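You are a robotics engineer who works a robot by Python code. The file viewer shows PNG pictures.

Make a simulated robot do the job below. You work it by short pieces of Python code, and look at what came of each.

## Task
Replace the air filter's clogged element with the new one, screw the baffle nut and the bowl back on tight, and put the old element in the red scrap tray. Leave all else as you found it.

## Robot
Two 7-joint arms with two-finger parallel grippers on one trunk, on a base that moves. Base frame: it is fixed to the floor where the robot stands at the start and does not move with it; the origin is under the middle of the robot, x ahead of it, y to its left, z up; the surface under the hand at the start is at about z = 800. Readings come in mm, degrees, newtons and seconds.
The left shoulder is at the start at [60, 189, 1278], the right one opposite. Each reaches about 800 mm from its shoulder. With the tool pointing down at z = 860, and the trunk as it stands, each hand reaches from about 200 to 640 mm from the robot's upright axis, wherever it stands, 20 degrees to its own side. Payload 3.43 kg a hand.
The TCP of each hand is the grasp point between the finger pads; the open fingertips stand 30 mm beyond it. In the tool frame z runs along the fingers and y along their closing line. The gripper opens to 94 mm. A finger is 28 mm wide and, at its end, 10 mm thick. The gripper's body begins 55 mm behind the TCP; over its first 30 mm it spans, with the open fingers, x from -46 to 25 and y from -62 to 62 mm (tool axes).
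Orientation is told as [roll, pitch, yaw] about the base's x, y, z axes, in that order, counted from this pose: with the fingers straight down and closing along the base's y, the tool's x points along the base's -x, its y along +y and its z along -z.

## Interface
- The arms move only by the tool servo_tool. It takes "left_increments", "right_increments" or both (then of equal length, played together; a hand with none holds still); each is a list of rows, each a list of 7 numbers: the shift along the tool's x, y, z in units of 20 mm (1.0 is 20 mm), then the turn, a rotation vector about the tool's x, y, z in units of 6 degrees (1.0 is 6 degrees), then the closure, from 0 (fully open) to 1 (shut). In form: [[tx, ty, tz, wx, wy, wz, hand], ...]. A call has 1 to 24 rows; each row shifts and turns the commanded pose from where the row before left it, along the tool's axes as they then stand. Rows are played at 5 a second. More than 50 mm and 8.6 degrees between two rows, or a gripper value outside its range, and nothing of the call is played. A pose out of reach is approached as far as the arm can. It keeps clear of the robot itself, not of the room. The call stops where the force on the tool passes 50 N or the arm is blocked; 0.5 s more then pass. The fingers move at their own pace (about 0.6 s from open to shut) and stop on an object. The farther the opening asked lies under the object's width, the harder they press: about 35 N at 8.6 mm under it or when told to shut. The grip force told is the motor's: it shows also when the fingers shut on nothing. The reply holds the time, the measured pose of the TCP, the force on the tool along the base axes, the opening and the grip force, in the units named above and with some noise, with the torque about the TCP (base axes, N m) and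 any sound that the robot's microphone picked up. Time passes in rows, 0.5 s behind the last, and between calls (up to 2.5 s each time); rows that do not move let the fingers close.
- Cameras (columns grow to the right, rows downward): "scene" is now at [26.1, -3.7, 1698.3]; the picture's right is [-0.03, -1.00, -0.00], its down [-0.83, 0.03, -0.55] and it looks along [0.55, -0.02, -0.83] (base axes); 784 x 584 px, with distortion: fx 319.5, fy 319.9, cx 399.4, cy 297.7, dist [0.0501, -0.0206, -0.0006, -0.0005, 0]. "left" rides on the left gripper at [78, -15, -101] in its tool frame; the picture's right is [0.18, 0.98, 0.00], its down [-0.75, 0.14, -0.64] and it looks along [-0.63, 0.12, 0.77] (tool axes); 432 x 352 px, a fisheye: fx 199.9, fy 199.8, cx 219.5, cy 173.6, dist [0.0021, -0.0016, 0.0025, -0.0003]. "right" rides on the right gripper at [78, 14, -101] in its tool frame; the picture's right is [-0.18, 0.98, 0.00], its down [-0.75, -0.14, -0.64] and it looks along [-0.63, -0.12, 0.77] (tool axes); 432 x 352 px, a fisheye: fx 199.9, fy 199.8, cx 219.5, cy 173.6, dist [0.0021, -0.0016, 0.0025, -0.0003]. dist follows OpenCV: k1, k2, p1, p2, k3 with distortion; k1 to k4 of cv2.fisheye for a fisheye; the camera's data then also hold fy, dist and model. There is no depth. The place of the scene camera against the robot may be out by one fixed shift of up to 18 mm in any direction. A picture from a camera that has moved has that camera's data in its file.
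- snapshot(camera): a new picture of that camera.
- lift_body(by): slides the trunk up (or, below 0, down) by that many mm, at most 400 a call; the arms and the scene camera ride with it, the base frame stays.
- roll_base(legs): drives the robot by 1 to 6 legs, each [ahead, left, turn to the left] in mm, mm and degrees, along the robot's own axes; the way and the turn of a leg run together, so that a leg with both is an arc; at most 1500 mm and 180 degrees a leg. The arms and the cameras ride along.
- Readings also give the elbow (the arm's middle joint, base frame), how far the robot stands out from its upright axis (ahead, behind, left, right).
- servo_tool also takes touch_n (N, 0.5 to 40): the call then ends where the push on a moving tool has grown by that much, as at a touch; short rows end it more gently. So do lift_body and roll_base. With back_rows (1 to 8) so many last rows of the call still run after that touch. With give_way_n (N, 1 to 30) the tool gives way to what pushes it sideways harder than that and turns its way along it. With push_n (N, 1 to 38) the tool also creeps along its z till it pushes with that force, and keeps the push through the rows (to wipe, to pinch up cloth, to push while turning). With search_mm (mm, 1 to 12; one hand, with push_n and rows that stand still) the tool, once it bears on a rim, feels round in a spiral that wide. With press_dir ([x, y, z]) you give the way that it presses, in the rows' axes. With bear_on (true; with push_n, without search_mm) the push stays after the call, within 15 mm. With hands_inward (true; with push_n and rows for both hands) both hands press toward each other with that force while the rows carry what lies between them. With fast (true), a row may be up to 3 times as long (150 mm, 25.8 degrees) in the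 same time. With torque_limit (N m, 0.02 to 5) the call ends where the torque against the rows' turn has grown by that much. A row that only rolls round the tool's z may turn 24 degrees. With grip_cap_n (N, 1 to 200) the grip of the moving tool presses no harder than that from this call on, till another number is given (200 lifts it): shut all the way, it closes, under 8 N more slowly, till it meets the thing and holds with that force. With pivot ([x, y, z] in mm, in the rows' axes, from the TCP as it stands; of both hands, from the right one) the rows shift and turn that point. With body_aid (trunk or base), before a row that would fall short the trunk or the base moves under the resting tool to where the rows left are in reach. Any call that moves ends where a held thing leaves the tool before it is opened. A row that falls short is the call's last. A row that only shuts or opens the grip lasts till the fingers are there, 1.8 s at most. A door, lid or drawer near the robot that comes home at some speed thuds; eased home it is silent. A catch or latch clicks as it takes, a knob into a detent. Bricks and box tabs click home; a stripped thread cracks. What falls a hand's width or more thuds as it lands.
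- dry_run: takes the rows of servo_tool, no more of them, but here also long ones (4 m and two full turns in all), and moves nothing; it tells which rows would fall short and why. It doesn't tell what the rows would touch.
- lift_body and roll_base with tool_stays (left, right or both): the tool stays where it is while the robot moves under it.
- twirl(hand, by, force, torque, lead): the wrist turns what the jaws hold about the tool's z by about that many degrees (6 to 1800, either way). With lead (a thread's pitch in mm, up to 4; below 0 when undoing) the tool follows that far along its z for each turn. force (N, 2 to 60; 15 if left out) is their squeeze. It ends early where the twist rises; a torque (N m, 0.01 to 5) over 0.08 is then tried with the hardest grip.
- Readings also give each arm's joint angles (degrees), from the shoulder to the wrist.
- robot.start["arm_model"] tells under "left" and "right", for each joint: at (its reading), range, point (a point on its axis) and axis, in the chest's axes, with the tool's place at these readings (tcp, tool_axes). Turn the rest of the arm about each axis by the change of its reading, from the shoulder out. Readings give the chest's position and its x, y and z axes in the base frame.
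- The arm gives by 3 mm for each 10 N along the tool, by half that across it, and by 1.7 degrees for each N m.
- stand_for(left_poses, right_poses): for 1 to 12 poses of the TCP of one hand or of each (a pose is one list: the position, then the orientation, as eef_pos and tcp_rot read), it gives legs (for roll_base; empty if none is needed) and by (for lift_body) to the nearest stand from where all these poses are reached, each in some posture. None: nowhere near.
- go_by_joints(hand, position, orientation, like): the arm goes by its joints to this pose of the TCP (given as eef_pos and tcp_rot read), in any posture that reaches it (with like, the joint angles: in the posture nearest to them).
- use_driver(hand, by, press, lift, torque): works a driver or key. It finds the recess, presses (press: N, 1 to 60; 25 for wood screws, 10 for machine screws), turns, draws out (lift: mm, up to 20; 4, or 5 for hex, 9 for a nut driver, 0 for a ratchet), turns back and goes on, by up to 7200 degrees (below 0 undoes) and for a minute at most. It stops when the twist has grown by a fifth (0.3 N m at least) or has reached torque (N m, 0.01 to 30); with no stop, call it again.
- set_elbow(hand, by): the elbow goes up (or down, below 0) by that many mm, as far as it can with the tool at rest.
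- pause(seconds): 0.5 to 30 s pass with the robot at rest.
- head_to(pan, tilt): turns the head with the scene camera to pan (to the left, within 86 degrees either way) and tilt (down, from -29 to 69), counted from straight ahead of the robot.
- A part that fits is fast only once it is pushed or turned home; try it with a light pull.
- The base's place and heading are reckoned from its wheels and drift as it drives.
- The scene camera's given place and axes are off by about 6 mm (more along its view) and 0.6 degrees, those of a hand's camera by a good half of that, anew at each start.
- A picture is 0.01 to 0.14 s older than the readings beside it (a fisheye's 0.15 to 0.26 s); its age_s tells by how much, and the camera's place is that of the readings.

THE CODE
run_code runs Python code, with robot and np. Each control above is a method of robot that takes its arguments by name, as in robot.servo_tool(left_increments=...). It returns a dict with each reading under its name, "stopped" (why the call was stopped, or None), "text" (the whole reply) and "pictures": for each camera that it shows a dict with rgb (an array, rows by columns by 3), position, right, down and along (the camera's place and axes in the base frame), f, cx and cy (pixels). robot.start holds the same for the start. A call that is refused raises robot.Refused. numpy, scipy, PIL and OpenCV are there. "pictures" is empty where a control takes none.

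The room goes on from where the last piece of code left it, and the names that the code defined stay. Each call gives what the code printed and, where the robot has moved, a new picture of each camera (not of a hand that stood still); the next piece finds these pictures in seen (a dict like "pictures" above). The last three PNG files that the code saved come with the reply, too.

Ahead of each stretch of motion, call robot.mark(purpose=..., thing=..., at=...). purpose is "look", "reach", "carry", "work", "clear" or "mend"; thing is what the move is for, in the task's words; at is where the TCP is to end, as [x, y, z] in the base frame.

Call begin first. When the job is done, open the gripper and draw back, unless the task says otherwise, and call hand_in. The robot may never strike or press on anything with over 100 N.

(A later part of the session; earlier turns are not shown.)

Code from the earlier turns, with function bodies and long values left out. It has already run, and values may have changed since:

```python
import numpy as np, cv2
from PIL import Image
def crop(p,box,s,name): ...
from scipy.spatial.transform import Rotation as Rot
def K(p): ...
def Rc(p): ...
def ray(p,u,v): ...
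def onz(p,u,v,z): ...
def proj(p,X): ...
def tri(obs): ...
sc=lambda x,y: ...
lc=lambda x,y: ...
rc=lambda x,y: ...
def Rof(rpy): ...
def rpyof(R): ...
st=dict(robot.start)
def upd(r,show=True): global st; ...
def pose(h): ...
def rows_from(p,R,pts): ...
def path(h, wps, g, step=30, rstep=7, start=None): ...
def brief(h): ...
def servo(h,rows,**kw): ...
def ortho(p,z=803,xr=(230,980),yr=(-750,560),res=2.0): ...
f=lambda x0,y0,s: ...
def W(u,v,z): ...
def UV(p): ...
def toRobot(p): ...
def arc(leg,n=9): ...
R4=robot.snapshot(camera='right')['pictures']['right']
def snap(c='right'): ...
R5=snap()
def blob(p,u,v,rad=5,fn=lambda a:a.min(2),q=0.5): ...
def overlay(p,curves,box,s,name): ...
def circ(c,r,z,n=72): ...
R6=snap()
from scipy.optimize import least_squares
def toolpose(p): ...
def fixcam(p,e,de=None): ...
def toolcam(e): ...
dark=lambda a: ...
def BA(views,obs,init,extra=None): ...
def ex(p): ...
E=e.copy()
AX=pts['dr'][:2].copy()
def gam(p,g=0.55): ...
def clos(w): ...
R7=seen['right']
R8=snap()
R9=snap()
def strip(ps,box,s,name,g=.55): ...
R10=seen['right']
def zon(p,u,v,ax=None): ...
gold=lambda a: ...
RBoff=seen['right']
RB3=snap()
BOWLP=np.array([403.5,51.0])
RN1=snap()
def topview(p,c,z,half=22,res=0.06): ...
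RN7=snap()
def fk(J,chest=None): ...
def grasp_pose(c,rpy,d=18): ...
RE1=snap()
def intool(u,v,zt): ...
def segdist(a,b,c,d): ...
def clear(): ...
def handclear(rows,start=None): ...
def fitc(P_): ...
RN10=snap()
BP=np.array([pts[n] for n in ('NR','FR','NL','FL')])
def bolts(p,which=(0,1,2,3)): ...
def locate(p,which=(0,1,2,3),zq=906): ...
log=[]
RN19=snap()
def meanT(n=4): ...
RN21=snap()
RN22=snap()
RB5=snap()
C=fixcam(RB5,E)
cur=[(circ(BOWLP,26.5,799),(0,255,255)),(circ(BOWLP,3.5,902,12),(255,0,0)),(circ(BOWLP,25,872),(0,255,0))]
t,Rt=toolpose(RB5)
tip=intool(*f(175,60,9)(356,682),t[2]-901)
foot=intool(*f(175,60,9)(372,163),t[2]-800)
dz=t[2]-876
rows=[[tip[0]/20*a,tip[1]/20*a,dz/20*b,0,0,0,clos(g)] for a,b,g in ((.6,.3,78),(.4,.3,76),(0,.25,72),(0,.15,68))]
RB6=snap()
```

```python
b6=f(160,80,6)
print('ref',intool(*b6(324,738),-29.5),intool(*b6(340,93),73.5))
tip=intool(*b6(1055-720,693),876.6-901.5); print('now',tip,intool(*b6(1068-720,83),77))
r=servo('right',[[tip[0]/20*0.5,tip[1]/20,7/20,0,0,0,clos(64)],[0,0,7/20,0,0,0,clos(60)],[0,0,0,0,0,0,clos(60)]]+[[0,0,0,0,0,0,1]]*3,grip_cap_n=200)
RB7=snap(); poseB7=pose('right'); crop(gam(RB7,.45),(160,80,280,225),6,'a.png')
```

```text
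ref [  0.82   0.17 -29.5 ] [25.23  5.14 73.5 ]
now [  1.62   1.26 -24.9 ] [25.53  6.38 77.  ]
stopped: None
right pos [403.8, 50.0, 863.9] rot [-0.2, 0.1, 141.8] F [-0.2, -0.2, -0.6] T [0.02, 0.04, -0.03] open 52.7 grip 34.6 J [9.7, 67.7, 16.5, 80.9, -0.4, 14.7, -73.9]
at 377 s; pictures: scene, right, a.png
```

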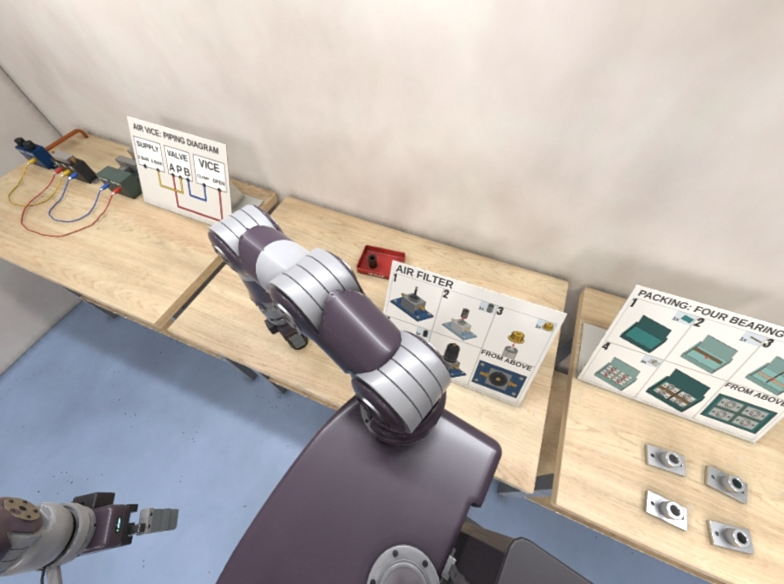

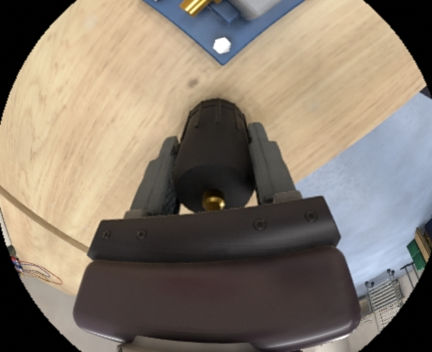

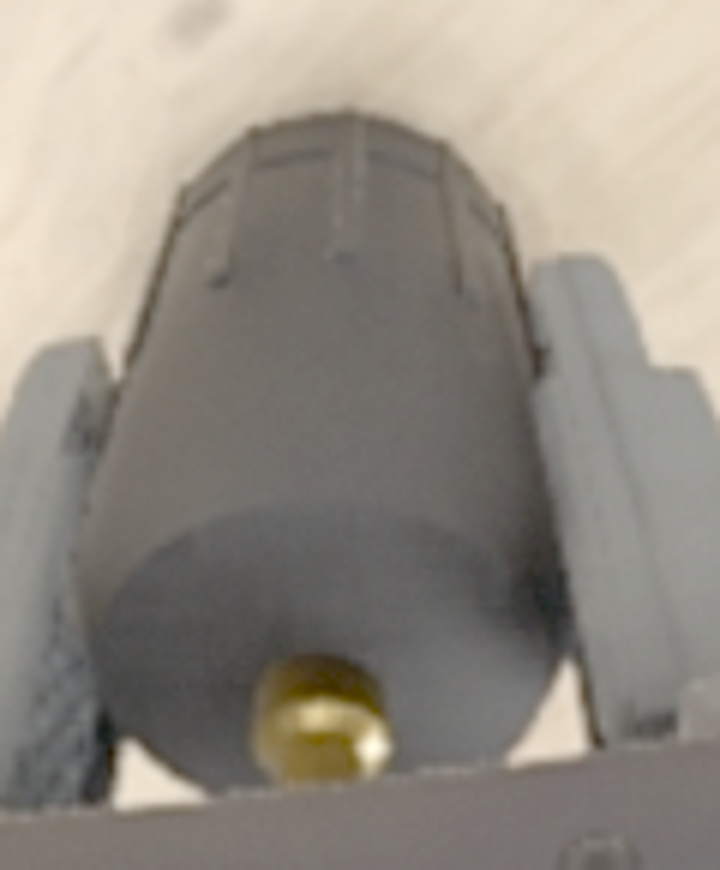

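```python
robot.mark(purpose='carry',thing='bowl',at=[AX[0],AX[1],922])
p,R=pose('right')
rows=path('right',[(p+[0,0,10],None),(p+[0,0,50],[0,0,150]),(p+[6,-10,130],[0,0,170])],1,step=20,rstep=8.4)
r=servo('right',rows); RB8=snap()
same=abs(blob(RB8,214,198,9,gold)[1]-blob(RB7,214,198,9,gold)[1])<1.0 and abs(st['right_opening']-52.7)<0.5; print(same)
if same:
    rows=path('right',[([440,-10,1008],[0,0,187]),([AX[0],AX[1],1005],[0,0,202]),([AX[0],AX[1],996],None)],1,step=22,rstep=8.4)
    r=servo('right',rows)
RB9=snap(); strip([RB7,RB9],(150,40,290,225),5,'a.png',.5)
print(locate(RB9,(0,1,2,3),zq=857))
```

```text
stopped: None
right pos [410.1, 40.2, 993.4] rot [-0.1, 0.0, 170.1] F [0.0, -0.3, 0.0] T [-0.01, 0.02, 0.0] open 52.6 grip 35.2 J [11.3, 45.6, 16.0, 96.2, 0.2, 21.8, -104.2]
True
stopped: None
right pos [477.0, -68.1, 994.7] rot [0.0, -0.2, -158.1] F [0.2, -0.4, -0.9] T [-0.02, 0.01, 0.0] open 52.6 grip 34.8 J [28.5, 38.3, 21.4, 106.9, 0.5, 13.4, -153.7]
(array([477.32, -69.  , 993.33]), array([ -0.71,  -1.46, 136.33]), array([ 1.02, -0.5 , -0.86,  0.39,  0.28, -0.59, -0.35,  0.56]))
at 381 s; pictures: scene, right, a.png
```

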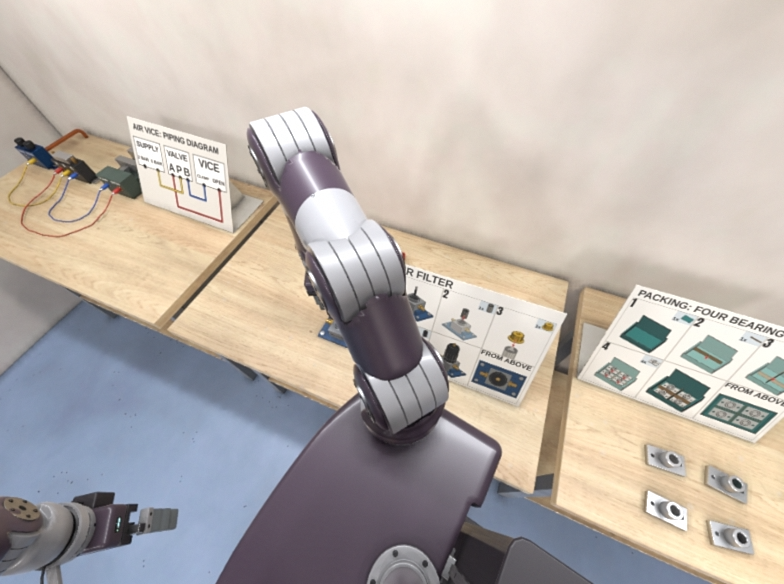

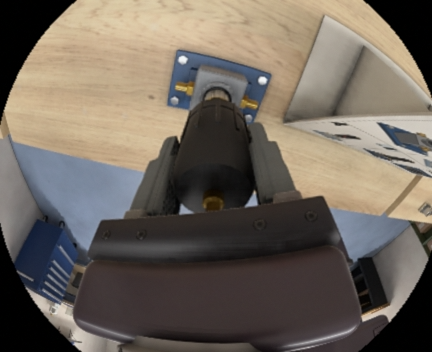

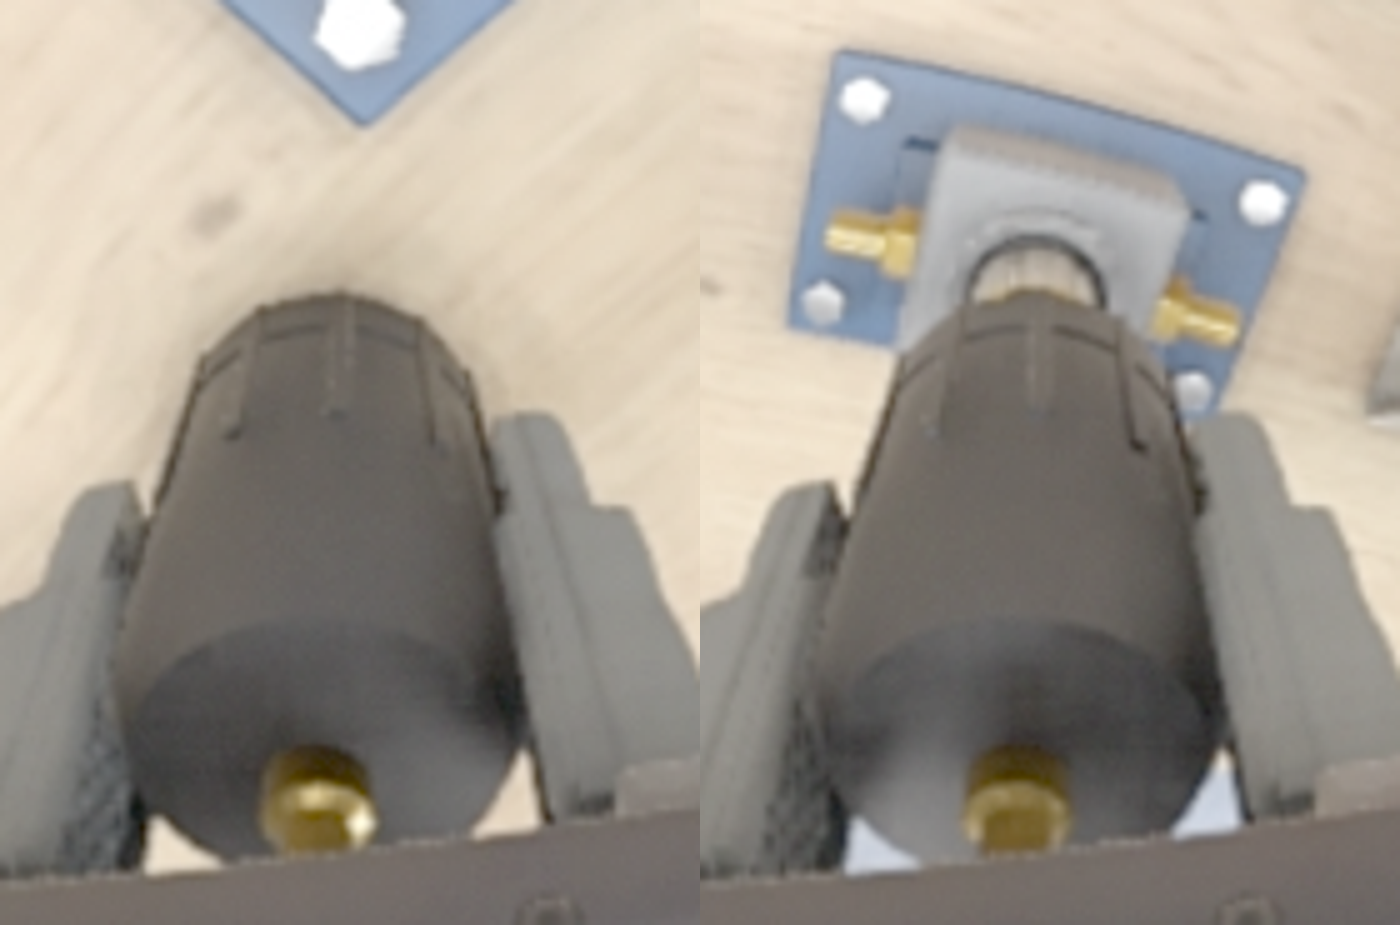

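```python
print('rim in tool',intool(150+343/5-.5,40+290/5-.5,64))
rows=[[-0.6/20,-0.9/20,4/20,0,0,0,1]]+[[0,0,5/20,0,0,0,1]]*12
r=servo('right',rows,touch_n=3)
RB10=snap(); print(locate(RB10,(0,1,3),zq=857)); print('off ref',locate(RBoff,(0,1,3),zq=857),'R10',locate(R10,(0,1,3),zq=857))
strip([RBoff,RB10],(150,40,290,225),5,'a.png',.5)
```

```text
rim in tool [25.59  6.99 64.  ]
stopped: None
right pos [475.5, -67.7, 930.3] rot [-0.1, -0.2, -158.2] F [0.2, -0.8, -0.9] T [0.02, -0.03, -0.03] open 52.6 grip 34.8 J [28.3, 48.3, 24.2, 100.2, 1.1, 7.3, -154.0]
(array([475.58, -67.93, 930.33]), array([ 0.24, -0.01, 73.34]), array([ 0.8 , -0.39, -0.45,  0.35, -0.31,  0.04]))
off ref (array([476.27, -67.02, 936.21]), array([-1.01, -0.8 , 79.2 ]), array([ 0.28,  0.42, -0.15, -0.25, -0.11, -0.1 ])) R10 (array([476.06, -67.87, 930.06]), array([-0.43, -1.11, 73.05]), array([ 0.62, -0.3 , -0.36,  0.16, -0.19,  0.09]))
at 384 s; pictures: scene, right, a.png
```

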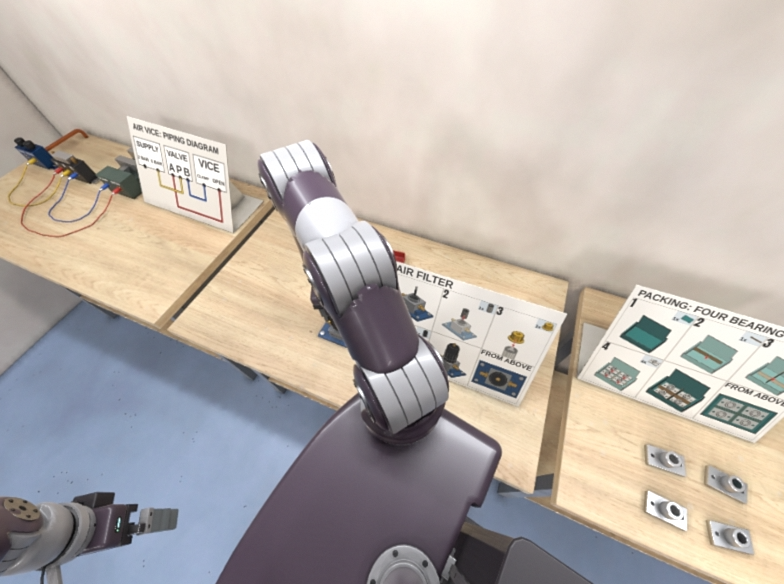

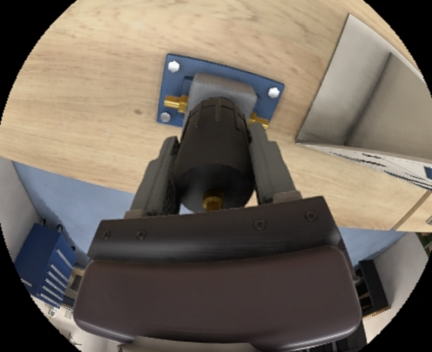

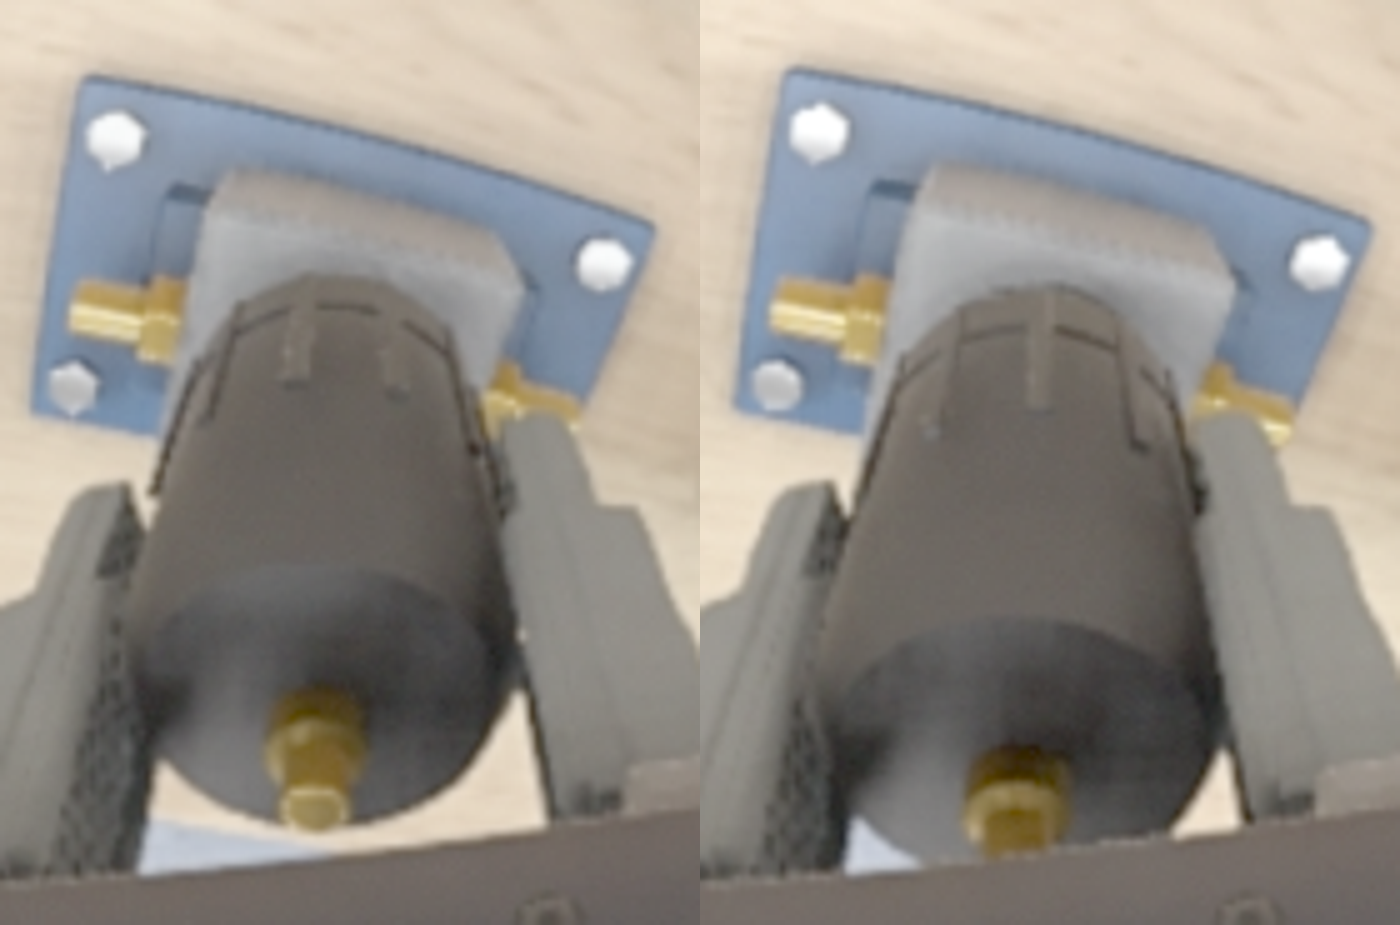

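```python
r=servo('right',[[0,0.2/20,2/20,0,0,0,1]]*2+[[0,0,1/20,0,0,0,1]]*10,touch_n=3)
RB11=snap(); print(locate(RB11,(0,1,3),zq=857))
```

```text
stopped: stopped in row 9 (right hand): the force on the tool changed by as much as was asked; the commanded pose now lies on the row's line, as far along as the tool got
right pos [476.8, -68.0, 921.2] rot [-0.2, 0.0, -158.1] F [2.8, -0.3, -2.6] T [0.03, -0.13, -0.02] open 52.6 grip 34.6 J [28.4, 49.7, 24.5, 99.1, 0.5, 6.5, -153.6]
(array([477.  , -67.3 , 922.68]), array([-1.4 ,  0.1 , 65.69]), array([-0.19,  0.45,  0.09, -0.39,  0.1 , -0.02]))
at 387 s; pictures: scene, right
```

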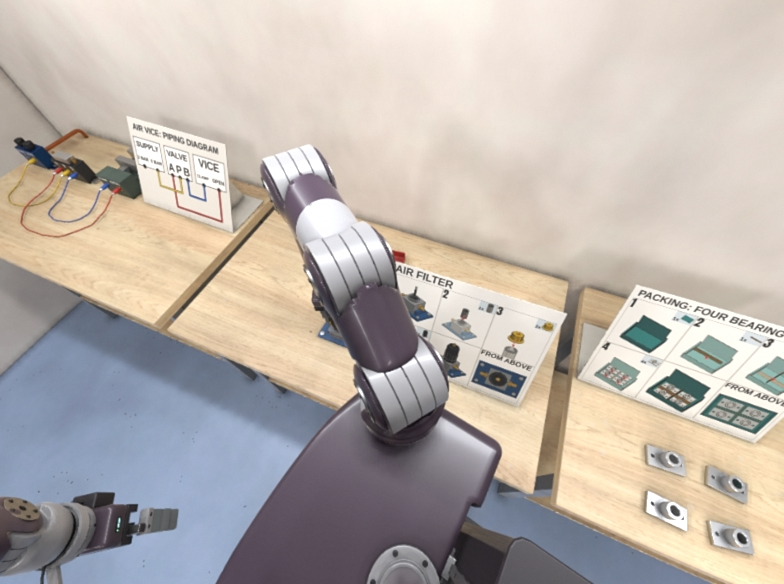

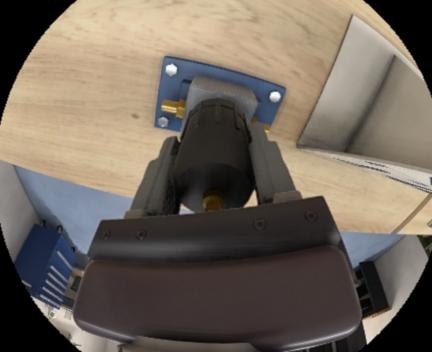

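```python
robot.mark(purpose='work',thing='bowl',at=[AX[0],AX[1],914])
r=servo('right',[[0,0,0,0,0,0,1]]*2+[[0,0,0,0,0,15/6,1]]*20,push_n=4,torque_limit=0.25)
print(r['text'].split('head pan')[1][22:])
if r['stopped'] is None:
    r=servo('right',[[0,0,-2.4/20,0,0,0,1]]+[[0,0,0,0,0,0,1]]*2); print(r['right_mean force'])
RB12=snap(); crop(gam(RB12,.5),(150,40,290,225),5,'a.png')
```

```text
stopped: None
right pos [476.1, -66.8, 921.5] rot [-0.1, 0.1, -97.9] F [3.5, 1.9, 2.7] T [0.0, -0.02, 0.03] open 52.6 grip 34.3 J [28.4, 47.6, 29.0, 95.8, 0.9, 7.4, 145.8]

stopped: None
right pos [476.1, -66.8, 921.5] rot [-0.1, 0.1, -97.9] F [1.9, 3.2, -3.9] T [-0.01, 0.0, -0.02] open 52.6 grip 35.0 J [28.4, 47.6, 29.1, 95.9, 1.1, 7.3, 145.6]
[2.3, 2.31, -2.97]
at 392 s; pictures: scene, right, a.png
```

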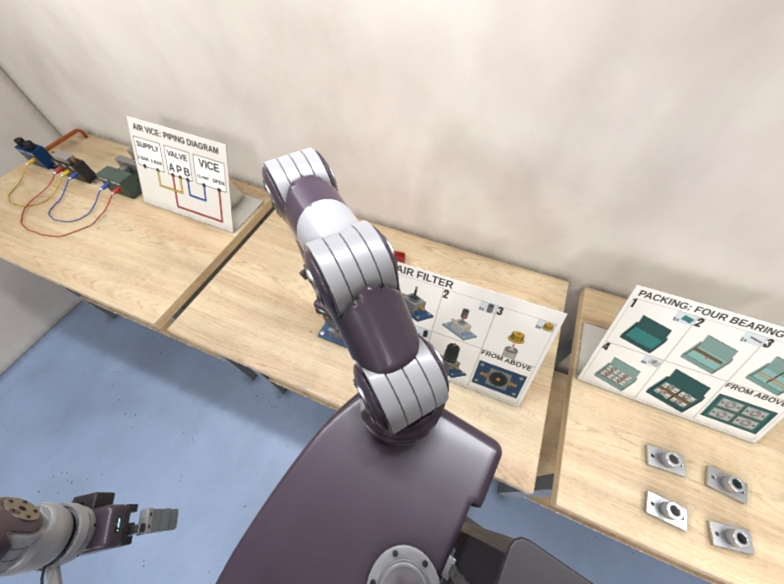

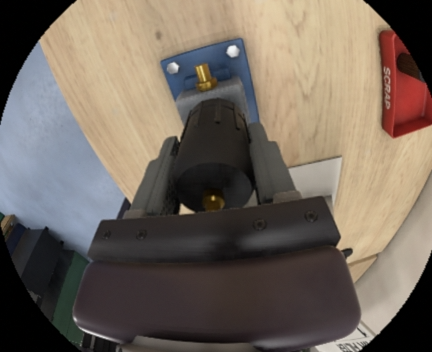

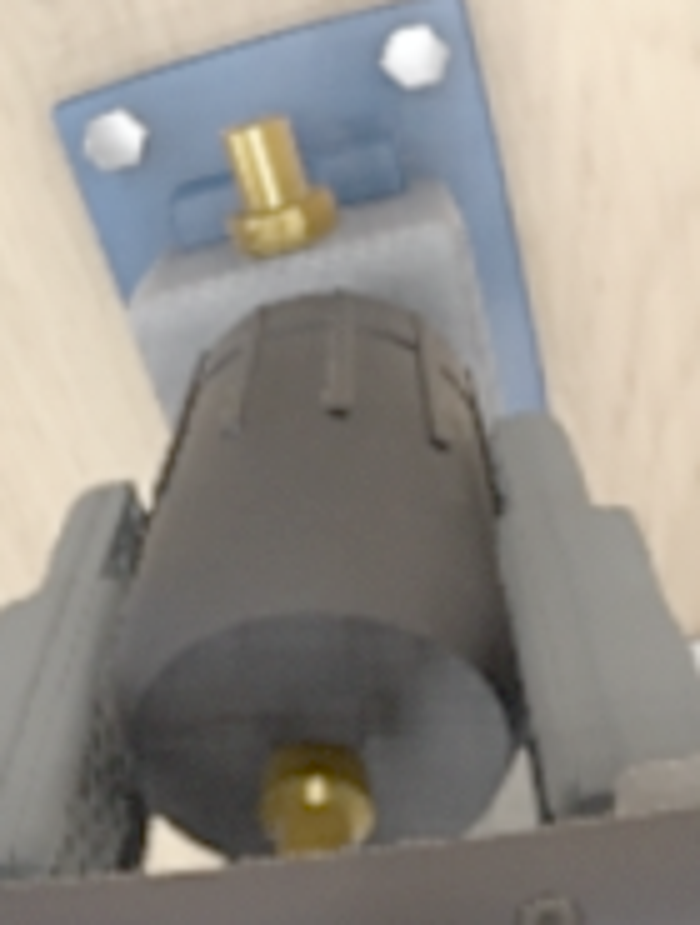

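```python
p,R=pose('right'); d=R.T@np.array([0.3,0.3,-0.9])/20
r=servo('right',[[*d,0,0,0,1]])
r=upd(robot.twirl(hand='right',by=1440,force=20,lead=2.0,torque=0.2),False)
print(r['stopped']); brief('right'); print(r['text'].split('head pan')[1])
RB13=snap(); strip([RB12,RB13],(150,40,290,225),5,'a.png',.5)
```

```text
stopped: None
right pos [476.1, -66.8, 921.5] rot [-0.1, 0.1, -97.9] F [1.9, 2.4, 0.3] T [-0.02, 0.01, 0.0] open 52.6 grip 35.0 J [28.4, 47.6, 29.1, 95.8, 1.1, 7.3, 145.6]
the twist at the wrist rose to the torque asked for
right pos [475.8, -66.5, 916.6] rot [0.9, 0.6, 89.5] F [0.7, 0.5, 0.5] T [0.0, -0.01, -0.01] open 66.9 grip 0.0 J [28.5, 42.0, 42.1, 84.7, 1.1, 12.3, -41.6]
, tilt: [-58.1, 58.0]
fingers rolled: 749.0
strokes: 7
stopped: the twist at the wrist rose to the torque asked for
at 451 s; pictures: scene, right, a.png
```

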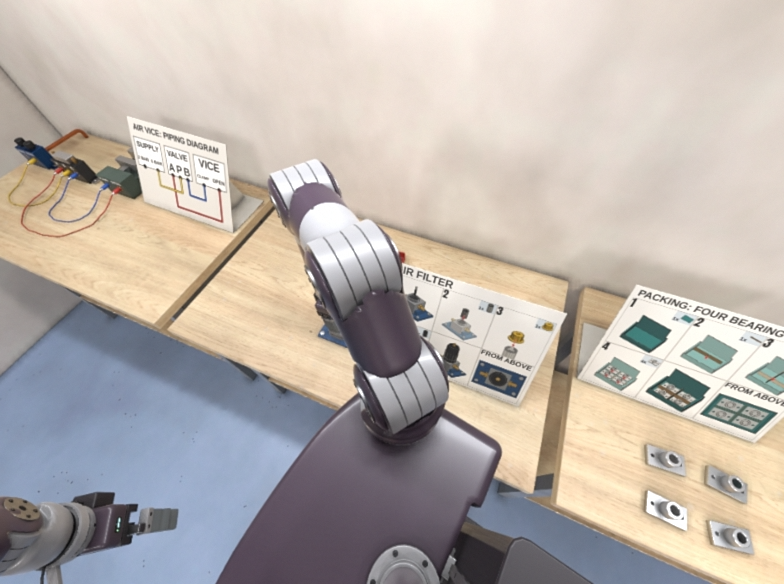

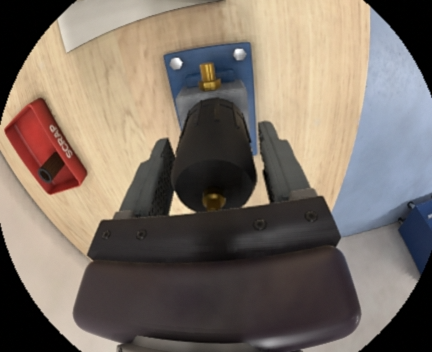

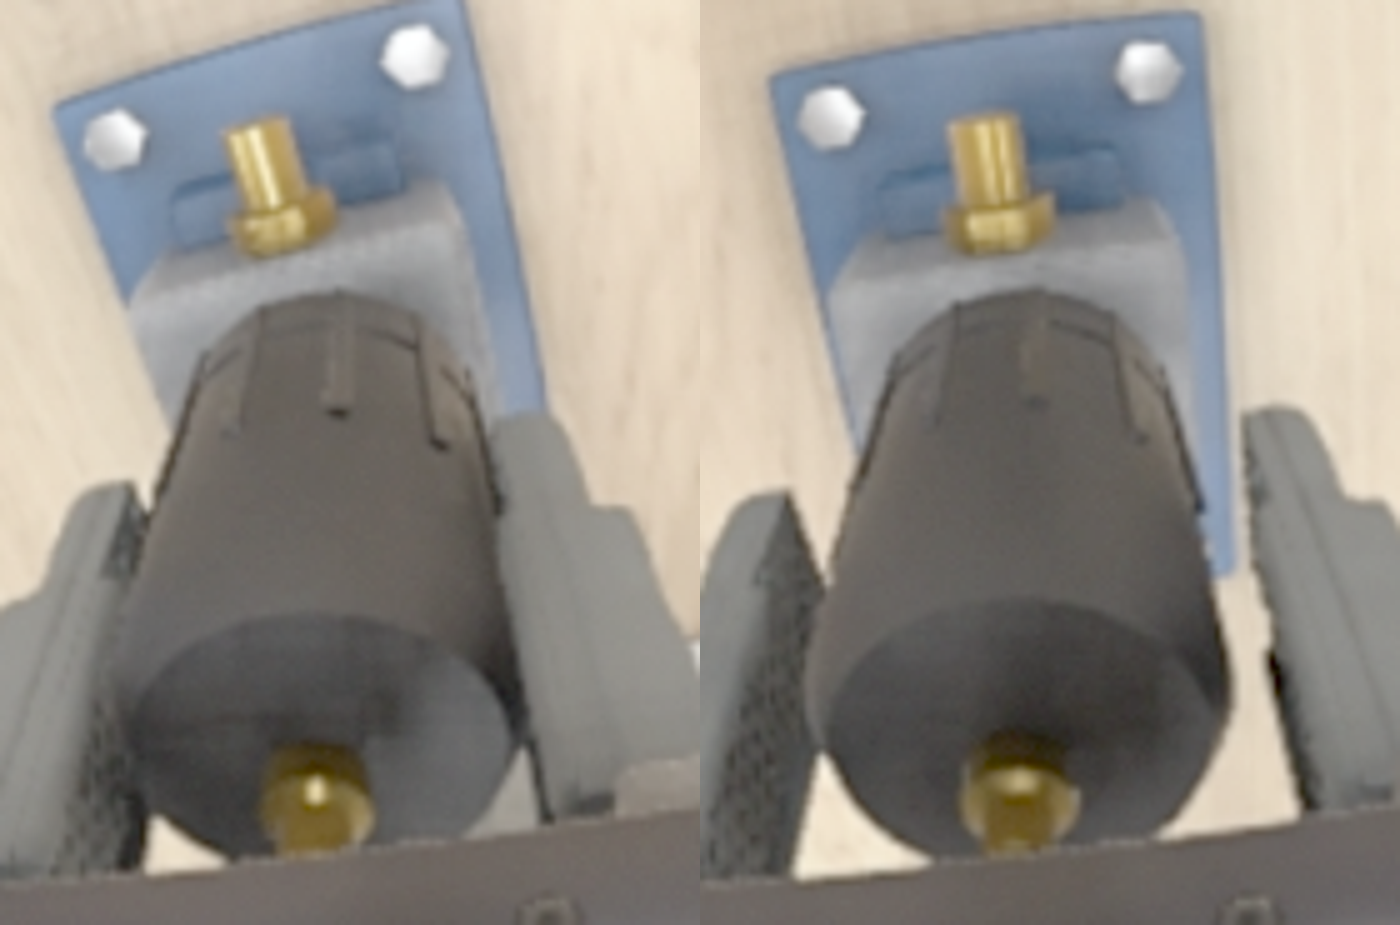

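```python
p,R=pose('right')
rows=rows_from(p,R,[(p+[0,0,-1],Rof([0,0,89.5]),clos(62))])
r=servo('right',rows+[[0,0,0,0,0,0,1]]*3,grip_cap_n=200)
RB14=snap(); logB=[]
step=5
for i in range(16):
    r=robot.servo_tool(right_increments=[[0,0,step*2/360/20,0,0,step/6,1]]); upd(r,False)
    T=st['right_ft_torque'][2]
    logB.append((st['right_tcp_rot'][2],T,st['right_contact_force'],st['right_opening'])); print(logB[-1],r['stopped'],r['text'].split('head pan')[1][22:])
    if T>0.46: step=2
    if T>0.72 or r['stopped']: break
RB15=snap(); strip([RB14,RB15],(150,40,290,225),5,'a.png',.5)
```

```text
stopped: None
right pos [476.2, -68.2, 915.0] rot [0.4, 0.2, 89.5] F [2.8, -1.5, 1.2] T [-0.06, 0.25, 0.0] open 52.8 grip 34.5 J [28.4, 41.8, 42.5, 85.1, 0.7, 11.0, -41.3]
(85.5, 0.4, [2.8, -1.0, 0.0], 52.8) None 
(81.3, 0.81, [1.5, -2.9, -0.5], 52.8) None
at 453 s; pictures: scene, right, a.png
```

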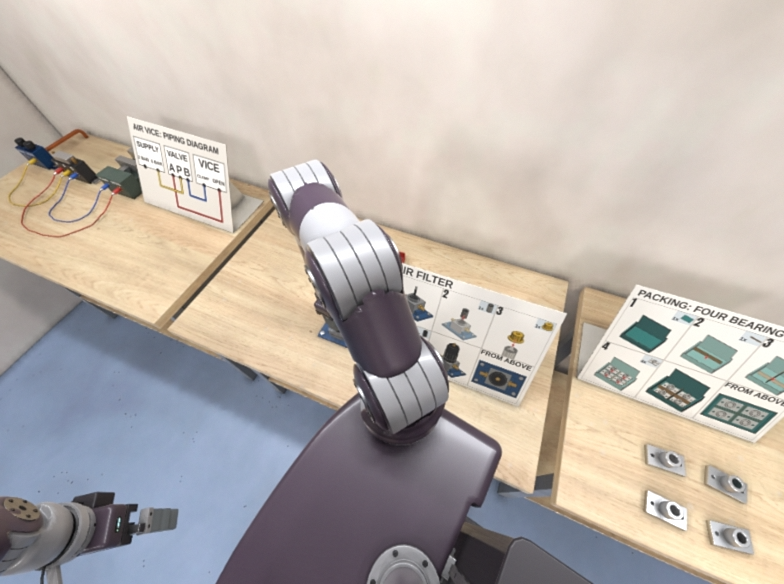

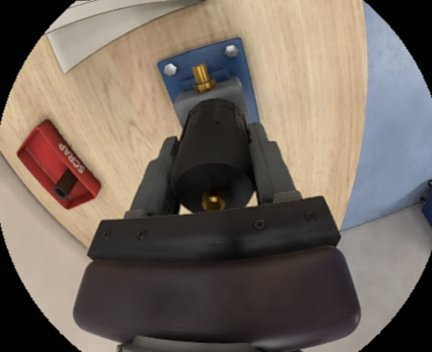

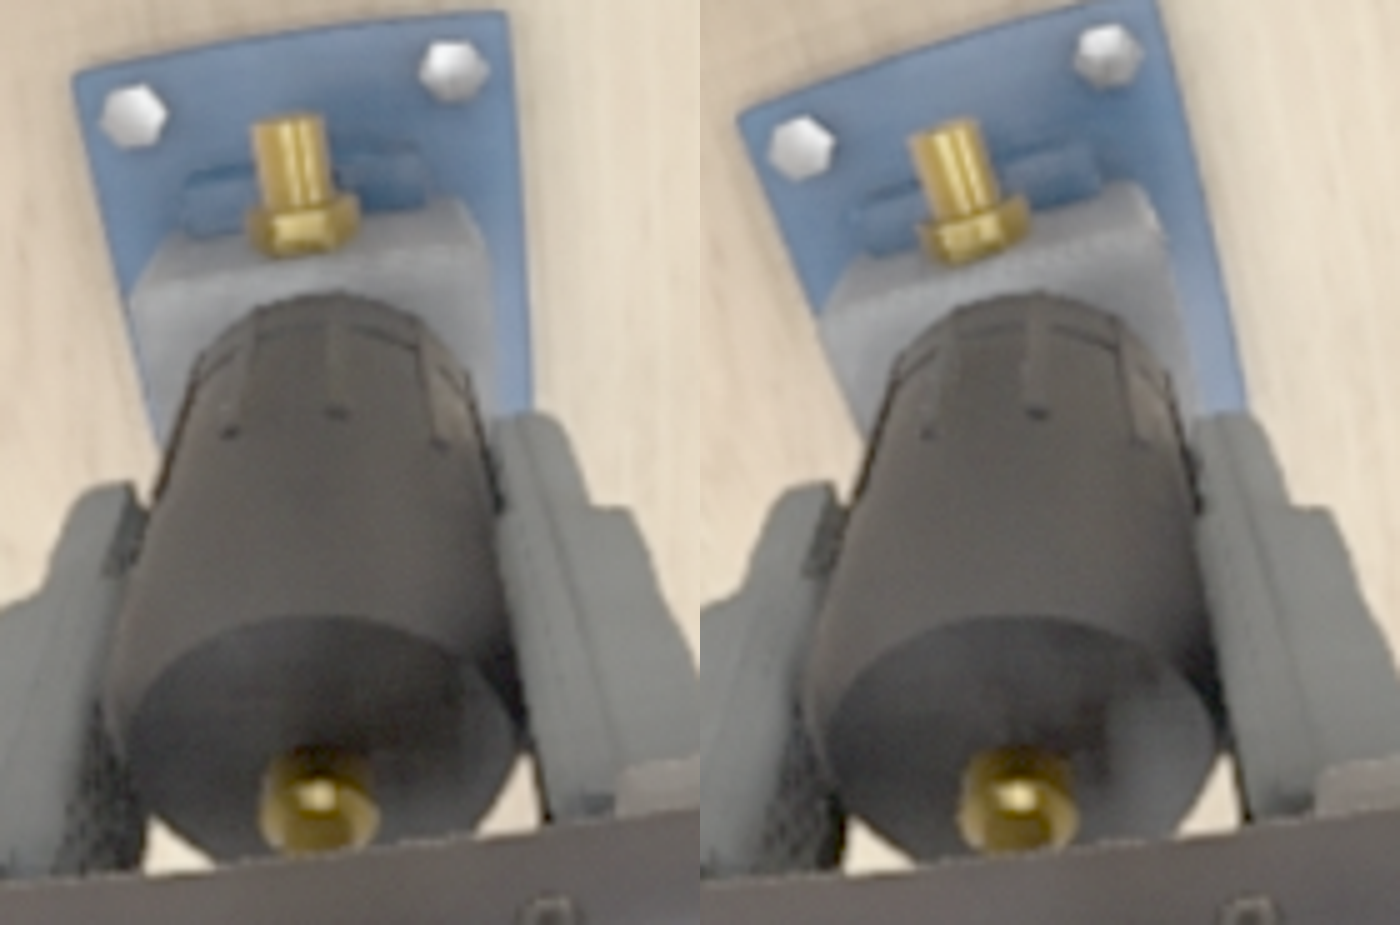

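```python
robot.mark(purpose='clear',thing='bowl',at=[AX[0],AX[1],1005])
p,R=pose('right')
rows=[[0,0,0,0,0,0,clos(72)]]*2+path('right',[([AX[0],AX[1],935],[0,0,80],clos(84)),([AX[0],AX[1],1005],[0,0,49],0)],clos(74),step=22,rstep=8)
r=servo('right',rows)
RF=snap(); strip([R5,RF],(150,35,290,160),5,'a.png',.6)
for nm,q in (('before',R5),('after',RF)):
    uv=bolts(q,(0,1,2)); t,o,res=locate(q,(0,1,2)); t0,Rt=toolpose(q)
    C=fixcam(q,E,np.r_[t-t0,0,0,0]); b=blob(q,220,129,10,gold,.5)
    print(nm,t,res,b,zon(C,*b))
```

```text
stopped: None
right pos [474.2, -67.1, 1005.0] rot [-0.5, -0.5, 47.3] F [0.5, 0.2, -0.3] T [0.01, 0.0, -0.02] open 94.0 grip 0.1 J [27.8, 25.6, 40.4, 95.2, -1.7, 18.2, 3.9]
before [ 475.63  -71.25 1003.66] [ 0.27  0.6   0.16 -0.19 -0.42 -0.54] (np.float64(219.63703703703703), np.float64(129.2074074074074)) [475.37 -67.44 943.44]
after [ 473.72  -67.8  1003.61] [-0.37  0.08  0.96  0.43 -0.48 -0.71] (np.float64(214.46376811594203), np.float64(130.70289855072463)) [475.87 -68.13 949.21]
at 455 s; pictures: scene, right, a.png
```

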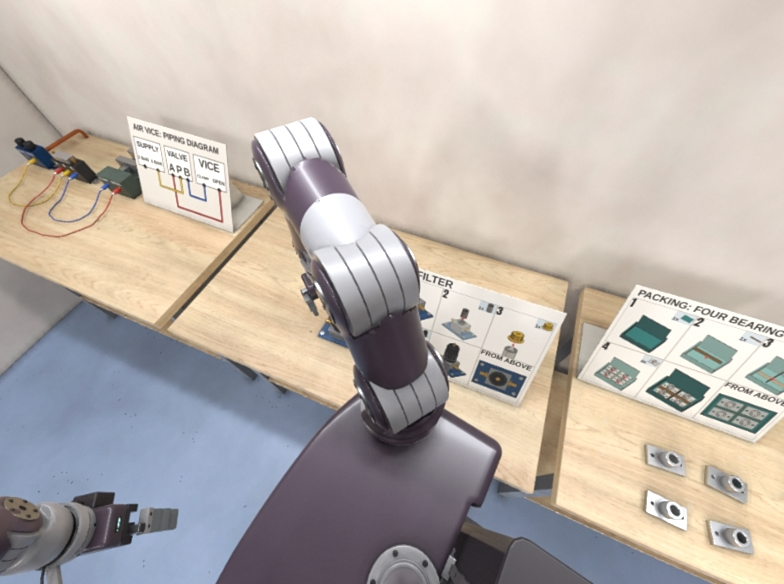

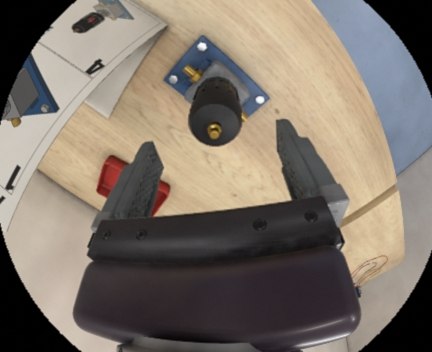

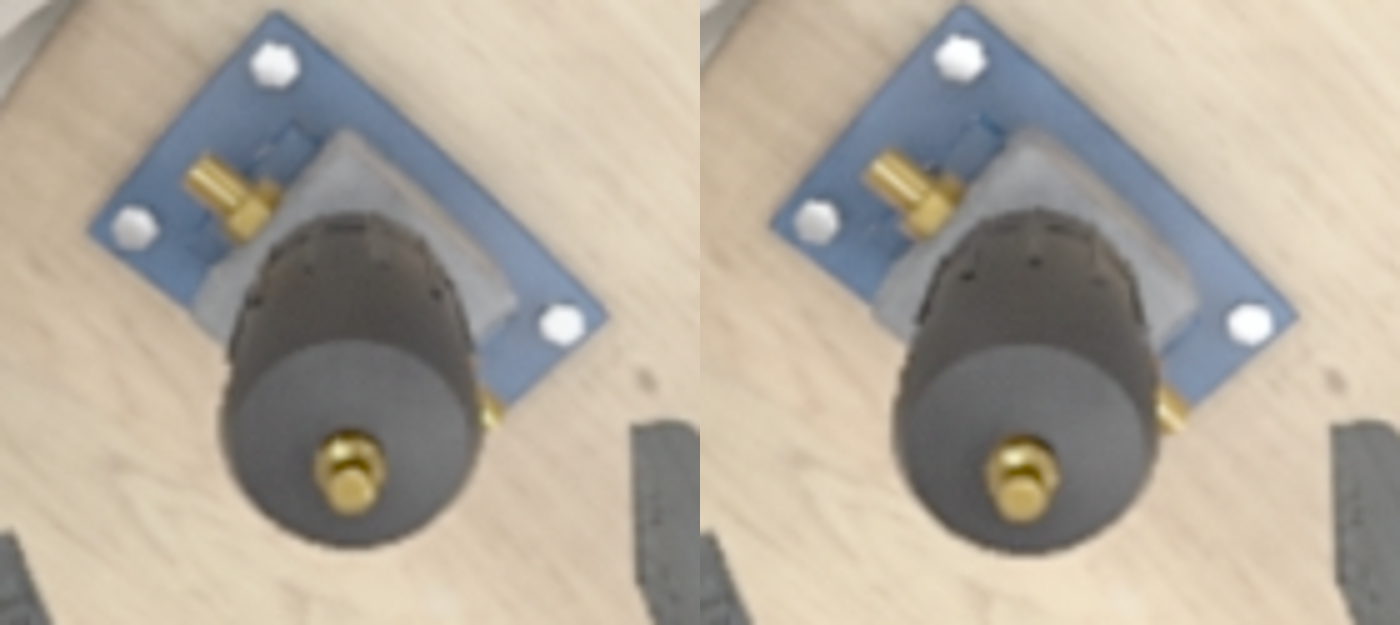

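```python
from scipy.ndimage import map_coordinates
from scipy.spatial import ConvexHull
cen=BP.mean(0); ex_=(BP[1]-BP[0]); ex_[2]=0; ex_/=np.linalg.norm(ex_); ey_=np.array([-ex_[1],ex_[0],0])
def samp(img,uv): return np.stack([map_coordinates(img[...,k].astype(float),[uv[...,1],uv[...,0]],order=1) for k in range(3)],-1)
def plate_pts(g,C):
    hx,hy,zt,ang=g; Q=Rot.from_euler('z',ang,degrees=True).as_matrix(); a,b=Q@ex_,Q@ey_; out=[];nrm=[]
    for n,t,hn,ht in ((a,b,hx,hy),(-a,b,hx,hy),(b,a,hy,hx),(-b,a,hy,hx)):
        c0=np.r_[AX,0]+n*hn; facing=np.dot(C['position']-c0,n)>0
        for s in np.linspace(-ht+4,ht-4,24): out.append(c0+t*s+[0,0,799.0 if facing else zt]); nrm.append(n)
    return np.array(out),np.array(nrm)
def find_plate(p,C,g,w=4):
    X,N=plate_pts(g,C); uv=proj(C,X); n2=proj(C,X+N)-uv
    T=np.cross(N,[0,0,1]); t2=proj(C,X+T)-uv; t2/=np.linalg.norm(t2,axis=1)[:,None]; n2-=t2*(n2*t2).sum(1)[:,None]; n2/=np.linalg.norm(n2,axis=1)[:,None]
    s=np.arange(-w,w+.01,.25); prof=samp(p['rgb'],uv[:,None]+n2[:,None]*s[None,:,None]); out=[]
    for i in range(len(X)):
        a=prof[i]; ins,o=a[:4].mean(0),a[-4:].mean(0)
        if not(ins[2]>ins[0]*1.35 and o[0]>o[2]*1.12 and o[0]>130) or uv[i,1]<5: continue
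        r_=a[:,0]; th=(r_.min()+o[0])/2; k=np.where(r_<th)[0].max()
        if k>=len(s)-1: continue
        out.append((i,uv[i]+n2[i]*(s[k]+.25*(th-r_[k])/(r_[k+1]-r_[k])),n2[i]))
    return out
sets=[('R5',R5),('R6',R6),('R7',R7),('R8',R8),('R9',R9),('R10',R10),('RB11',RB11),('RB12',RB12),('RB13',RB13),('RB14',RB14),('RB15',RB15),('RF',RF),('RN7',RN7),('RN10',RN10),('RB3',RB3),('RE1',RE1),('R4',R4)]
g=np.array([45,70,805,0.]); DE=np.zeros((len(sets),6))
for it in range(3):
    F=[find_plate(p,fixcam(p,E,d),g,w=5 if it==0 else 3.5) for (n,p),d in zip(sets,DE)]
    def res(x):
        g_=x[:4]; out=[]
        for (n,p),d,ff in zip(sets,x[4:].reshape(-1,6),F):
            C=fixcam(p,E,d); X,_=plate_pts(g_,C); uv=proj(C,X)
            out+=[np.dot(uv[i]-q,n2)/0.3 for i,q,n2 in ff]+list(d/[1,1,1,.12,.12,.12])
        return np.array(out)
    s=least_squares(res,np.r_[g,DE.ravel()],loss='soft_l1'); g=s.x[:4]; DE=s.x[4:].reshape(-1,6)
    print(g,[len(ff) for ff in F],np.sqrt(np.mean(s.fun**2))*.3)
CAM={n:fixcam(p,E,d) for (n,p),d in zip(sets,DE)}
for (n,p),d in zip(sets,DE): print(n,d,toolpose(p)[0]+d[:3])
```

```text
[ 45.1   70.38 803.93  -0.06] [50, 51, 52, 56, 51, 56, 55, 48, 49, 48, 47, 51, 56, 56, 44, 55, 50] 0.2867196926481785
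[ 44.91  70.14 804.33  -0.06] [61, 59, 58, 59, 54, 61, 62, 49, 50, 49, 49, 61, 56, 59, 54, 63, 62] 0.2808694609879223
[ 44.9   70.14 804.33  -0.06] [61, 59, 59, 58, 52, 60, 63, 49, 50, 49, 49, 61, 56, 59, 49, 63, 62] 0.282188576112968
R5 [ 0.74  0.76 -2.21  0.02 -0.03 -0.02] [ 477.04  -70.65 1002.87]
R6 [ 0.57 -0.45 -1.75 -0.02 -0.01  0.02] [478.87 -70.95 963.75]
R7 [-0.32 -0.25 -0.03 -0.02  0.02  0.02] [475.24 -68.19 923.78]
R8 [-0.27  0.74  0.58  0.02  0.01 -0.  ] [475.24 -67.33 923.29]
R9 [-1.69  0.93  0.9   0.05  0.02 -2.17] [474.47 -67.77 923.96]
R10 [-0.08  0.31  0.19  0.01  0.01 -0.11] [475.49 -67.49 930.44]
RB11 [ 0.86 -0.06  0.19  0.05  0.04 -0.01] [476.92 -67.53 922.5 ]
RB12 [ 0.01  1.2  -0.09  0.01 -0.   -0.  ] [475.99 -66.92 919.93]
RB13 [-0.45  0.16  1.08 -0.01 -0.    0.07] [475.38 -67.43 915.88]
RB14 [ 0.15 -0.07  1.21 -0.   -0.01 -0.  ] [475.37 -68.01 914.76]
RB15 [-0.71  0.77 -0.01  0.03  0.02  0.01] [475.36 -68.13 914.57]
RF [-1.51  0.12 -6.18 -0.    0.05  2.41] [473.44 -67.09 999.13]
RN7 [ 0.31 -1.24  2.35  0.05 -0.01 -0.04] [346.34 -73.23 854.88]
RN10 [-0.82 -1.43  0.88  0.01  0.01 -0.02] [345.13 -74.19 869.45]
RB3 [ 0.01  0.6  -2.09  0.03  0.03 -0.02] [403.59  50.86 892.5 ]
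RE1 [-0.06  1.62 -1.09  0.03  0.    0.01] [475.35 -68.56 958.24]
R4 [ 0.54  0.28  0.02  0.04 -0.01  0.03] [ 361.84  -81.15 1074.74]
at 455 s; pictures: none, as the robot has not moved
```

```python
def camfit(p):
    d=np.zeros(6)
    for it in range(3):
        ff=find_plate(p,fixcam(p,E,d),g,w=5 if it==0 else 3.5)
        def res(d_):
            C=fixcam(p,E,d_); X,_=plate_pts(g,C); uv=proj(C,X)
            return np.array([np.dot(uv[i]-q,n2)/0.3 for i,q,n2 in ff]+list(d_/[1,1,1,.12,.12,.12]))
        d=least_squares(res,d,loss='soft_l1').x
    return fixcam(p,E,d),d
for nm in ('RF1','RF2'):
    q=snap(); CAM[nm],d=camfit(q); print(nm,d,toolpose(q)[0]+d[:3])
# bowl silhouette against the light background: convex hull of circles (r, z)
def sil(C,prof,dz,ax):
    X=np.vstack([circ(ax,r_,z+dz,180) for r_,z in prof]); uv=proj(C,X); h=ConvexHull(uv); return h.equations
def find_bowl(C,prof):
    eq=sil(C,prof,0,AX); c=proj(C,[AX[0],AX[1],925])[0]; out=[]
    for a in np.radians(np.arange(-15,196,4)):
        dvec=np.array([np.cos(a),np.sin(a)]); den=eq[:,:2]@dvec; tt=(-(eq[:,:2]@c+eq[:,2])/den)[den>1e-6].min()
        s=np.arange(-5,10,.25)+tt; a_=samp(C['rgb'],c+s[:,None]*dvec); lum=a_.mean(1)
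        k=np.argmax(np.diff(lum))
        if k<9 or k>len(s)-11: continue
        lo,hi=lum[k-8],lum[k+9]
        if not(lo<80 and hi>140) or a_[k-8,0]>1.3*a_[k-8,2] or lum[k+9:k+14].min()<135: continue
        th=(lo+hi)/2; j=k-8+np.where(lum[k-8:k+10]<th)[0].max()
        out.append(c+dvec*(s[j]+.25*(th-lum[j])/(lum[j+1]-lum[j])))
    return np.array(out)
prof0=[(25.8,900),(25.8,925),(23,934)]
names=['R5','R6','R7','R8','R10','RB11','RB12','RB13','RB14','RB15','RF1','RF2']
FB={n:find_bowl(CAM[n],prof0) for n in names}; print({n:len(FB[n]) for n in names})
def resb(x):
    prof=[(x[0],900),(x[0],x[1]),(x[2],x[3])]; out=[]
    for n,dz in zip(names,x[6:]):
        if len(FB[n])==0: continue
        eq=sil(CAM[n],prof,dz,AX+x[4:6]); out+=list((FB[n]@eq[:,:2].T+eq[:,2]).max(1)/.3)
    return np.array(out+[x[6:10].mean()/.05]+list(x[6:]/30)+list((x[:4]-[25.8,925,23,934])/4)+list(x[4:6]/1))
s=least_squares(resb,np.r_[25.8,925,23,934,0,0,np.zeros(len(names))],loss='soft_l1',diff_step=None,x_scale=1.0)
print(s.x[:6],np.sqrt(np.mean(s.fun**2))*.3); print({n:round(v,2) for n,v in zip(names,s.x[6:])})
strip([R5,CAM['RF1']],(150,35,290,160),5,'a.png',.6)
```

```text
RF1 [-1.51  0.12 -6.16 -0.    0.05  2.41] [473.43 -67.09 999.14]
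RF2 [-1.5   0.1  -6.17 -0.    0.05  2.41] [473.44 -67.1  999.13]
{'R5': 43, 'R6': 35, 'R7': 16, 'R8': 14, 'R10': 15, 'RB11': 1, 'RB12': 0, 'RB13': 5, 'RB14': 3, 'RB15': 5, 'RF1': 47, 'RF2': 46}
[ 25.44 928.27  21.84 936.1   -0.05   0.06] 0.15617709868314142
{'R5': np.float64(-0.05), 'R6': np.float64(-0.32), 'R7': np.float64(0.34), 'R8': np.float64(0.03), 'R10': np.float64(6.26), 'RB11': np.float64(6.33), 'RB12': np.float64(0.0), 'RB13': np.float64(-0.23), 'RB14': np.float64(0.05), 'RB15': np.float64(-0.36), 'RF1': np.float64(-0.49), 'RF2': np.float64(-0.51)}
at 455 s; pictures: a.png
```

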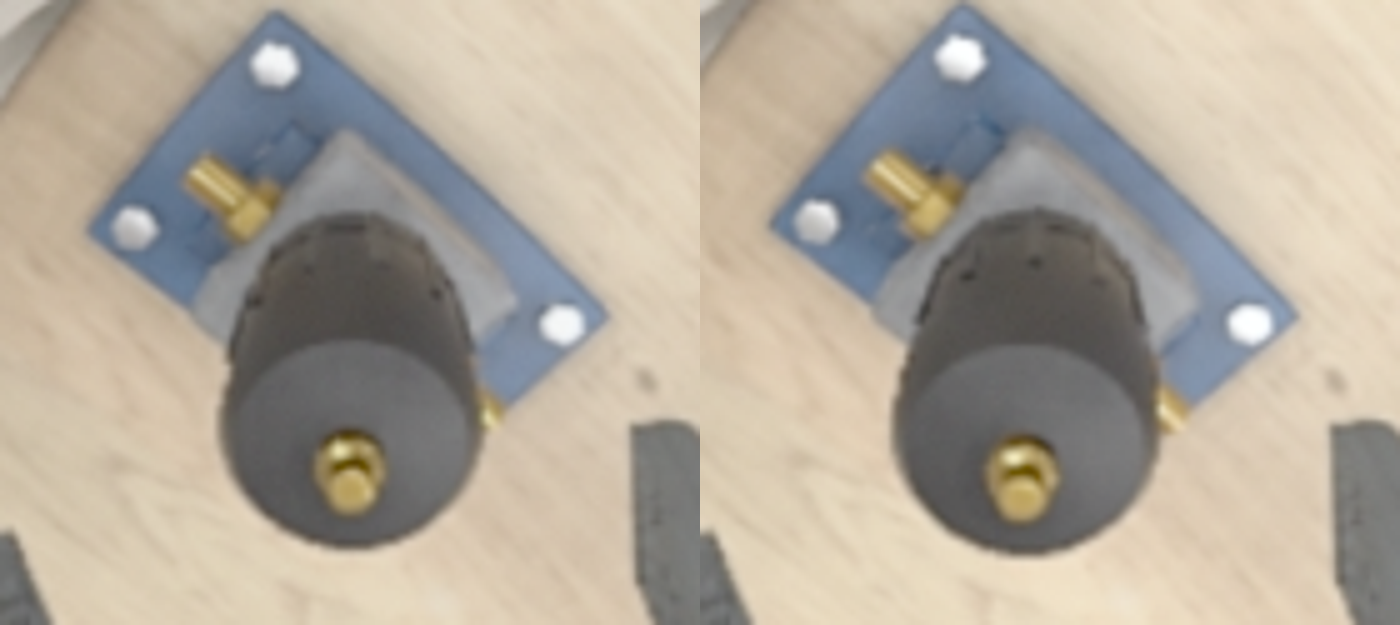

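```python
robot.mark(purpose='clear',thing='air filter',at=[335,-75,1075])
r=servo('right',path('right',[([440,-68,1045],[0,0,54]),([335,-75,1075],[0,0,66])],0,step=30)+[[0]*7])
SF=snap('scene'); RFF=snap()
crop(SF,(260,220,600,420),4,'a.png'); crop(RFF,(0,0,300,230),4,'b.png')
```

```text
stopped: None
right pos [336.6, -72.8, 1075.5] rot [-0.2, 0.2, 65.8] F [-0.5, 0.2, 0.4] T [0.02, 0.01, 0.01] open 94.0 grip 0.0 J [6.4, 5.1, 40.7, 114.8, -0.1, 19.6, 5.2]
at 457 s; pictures: scene, right, a.png, b.png
```

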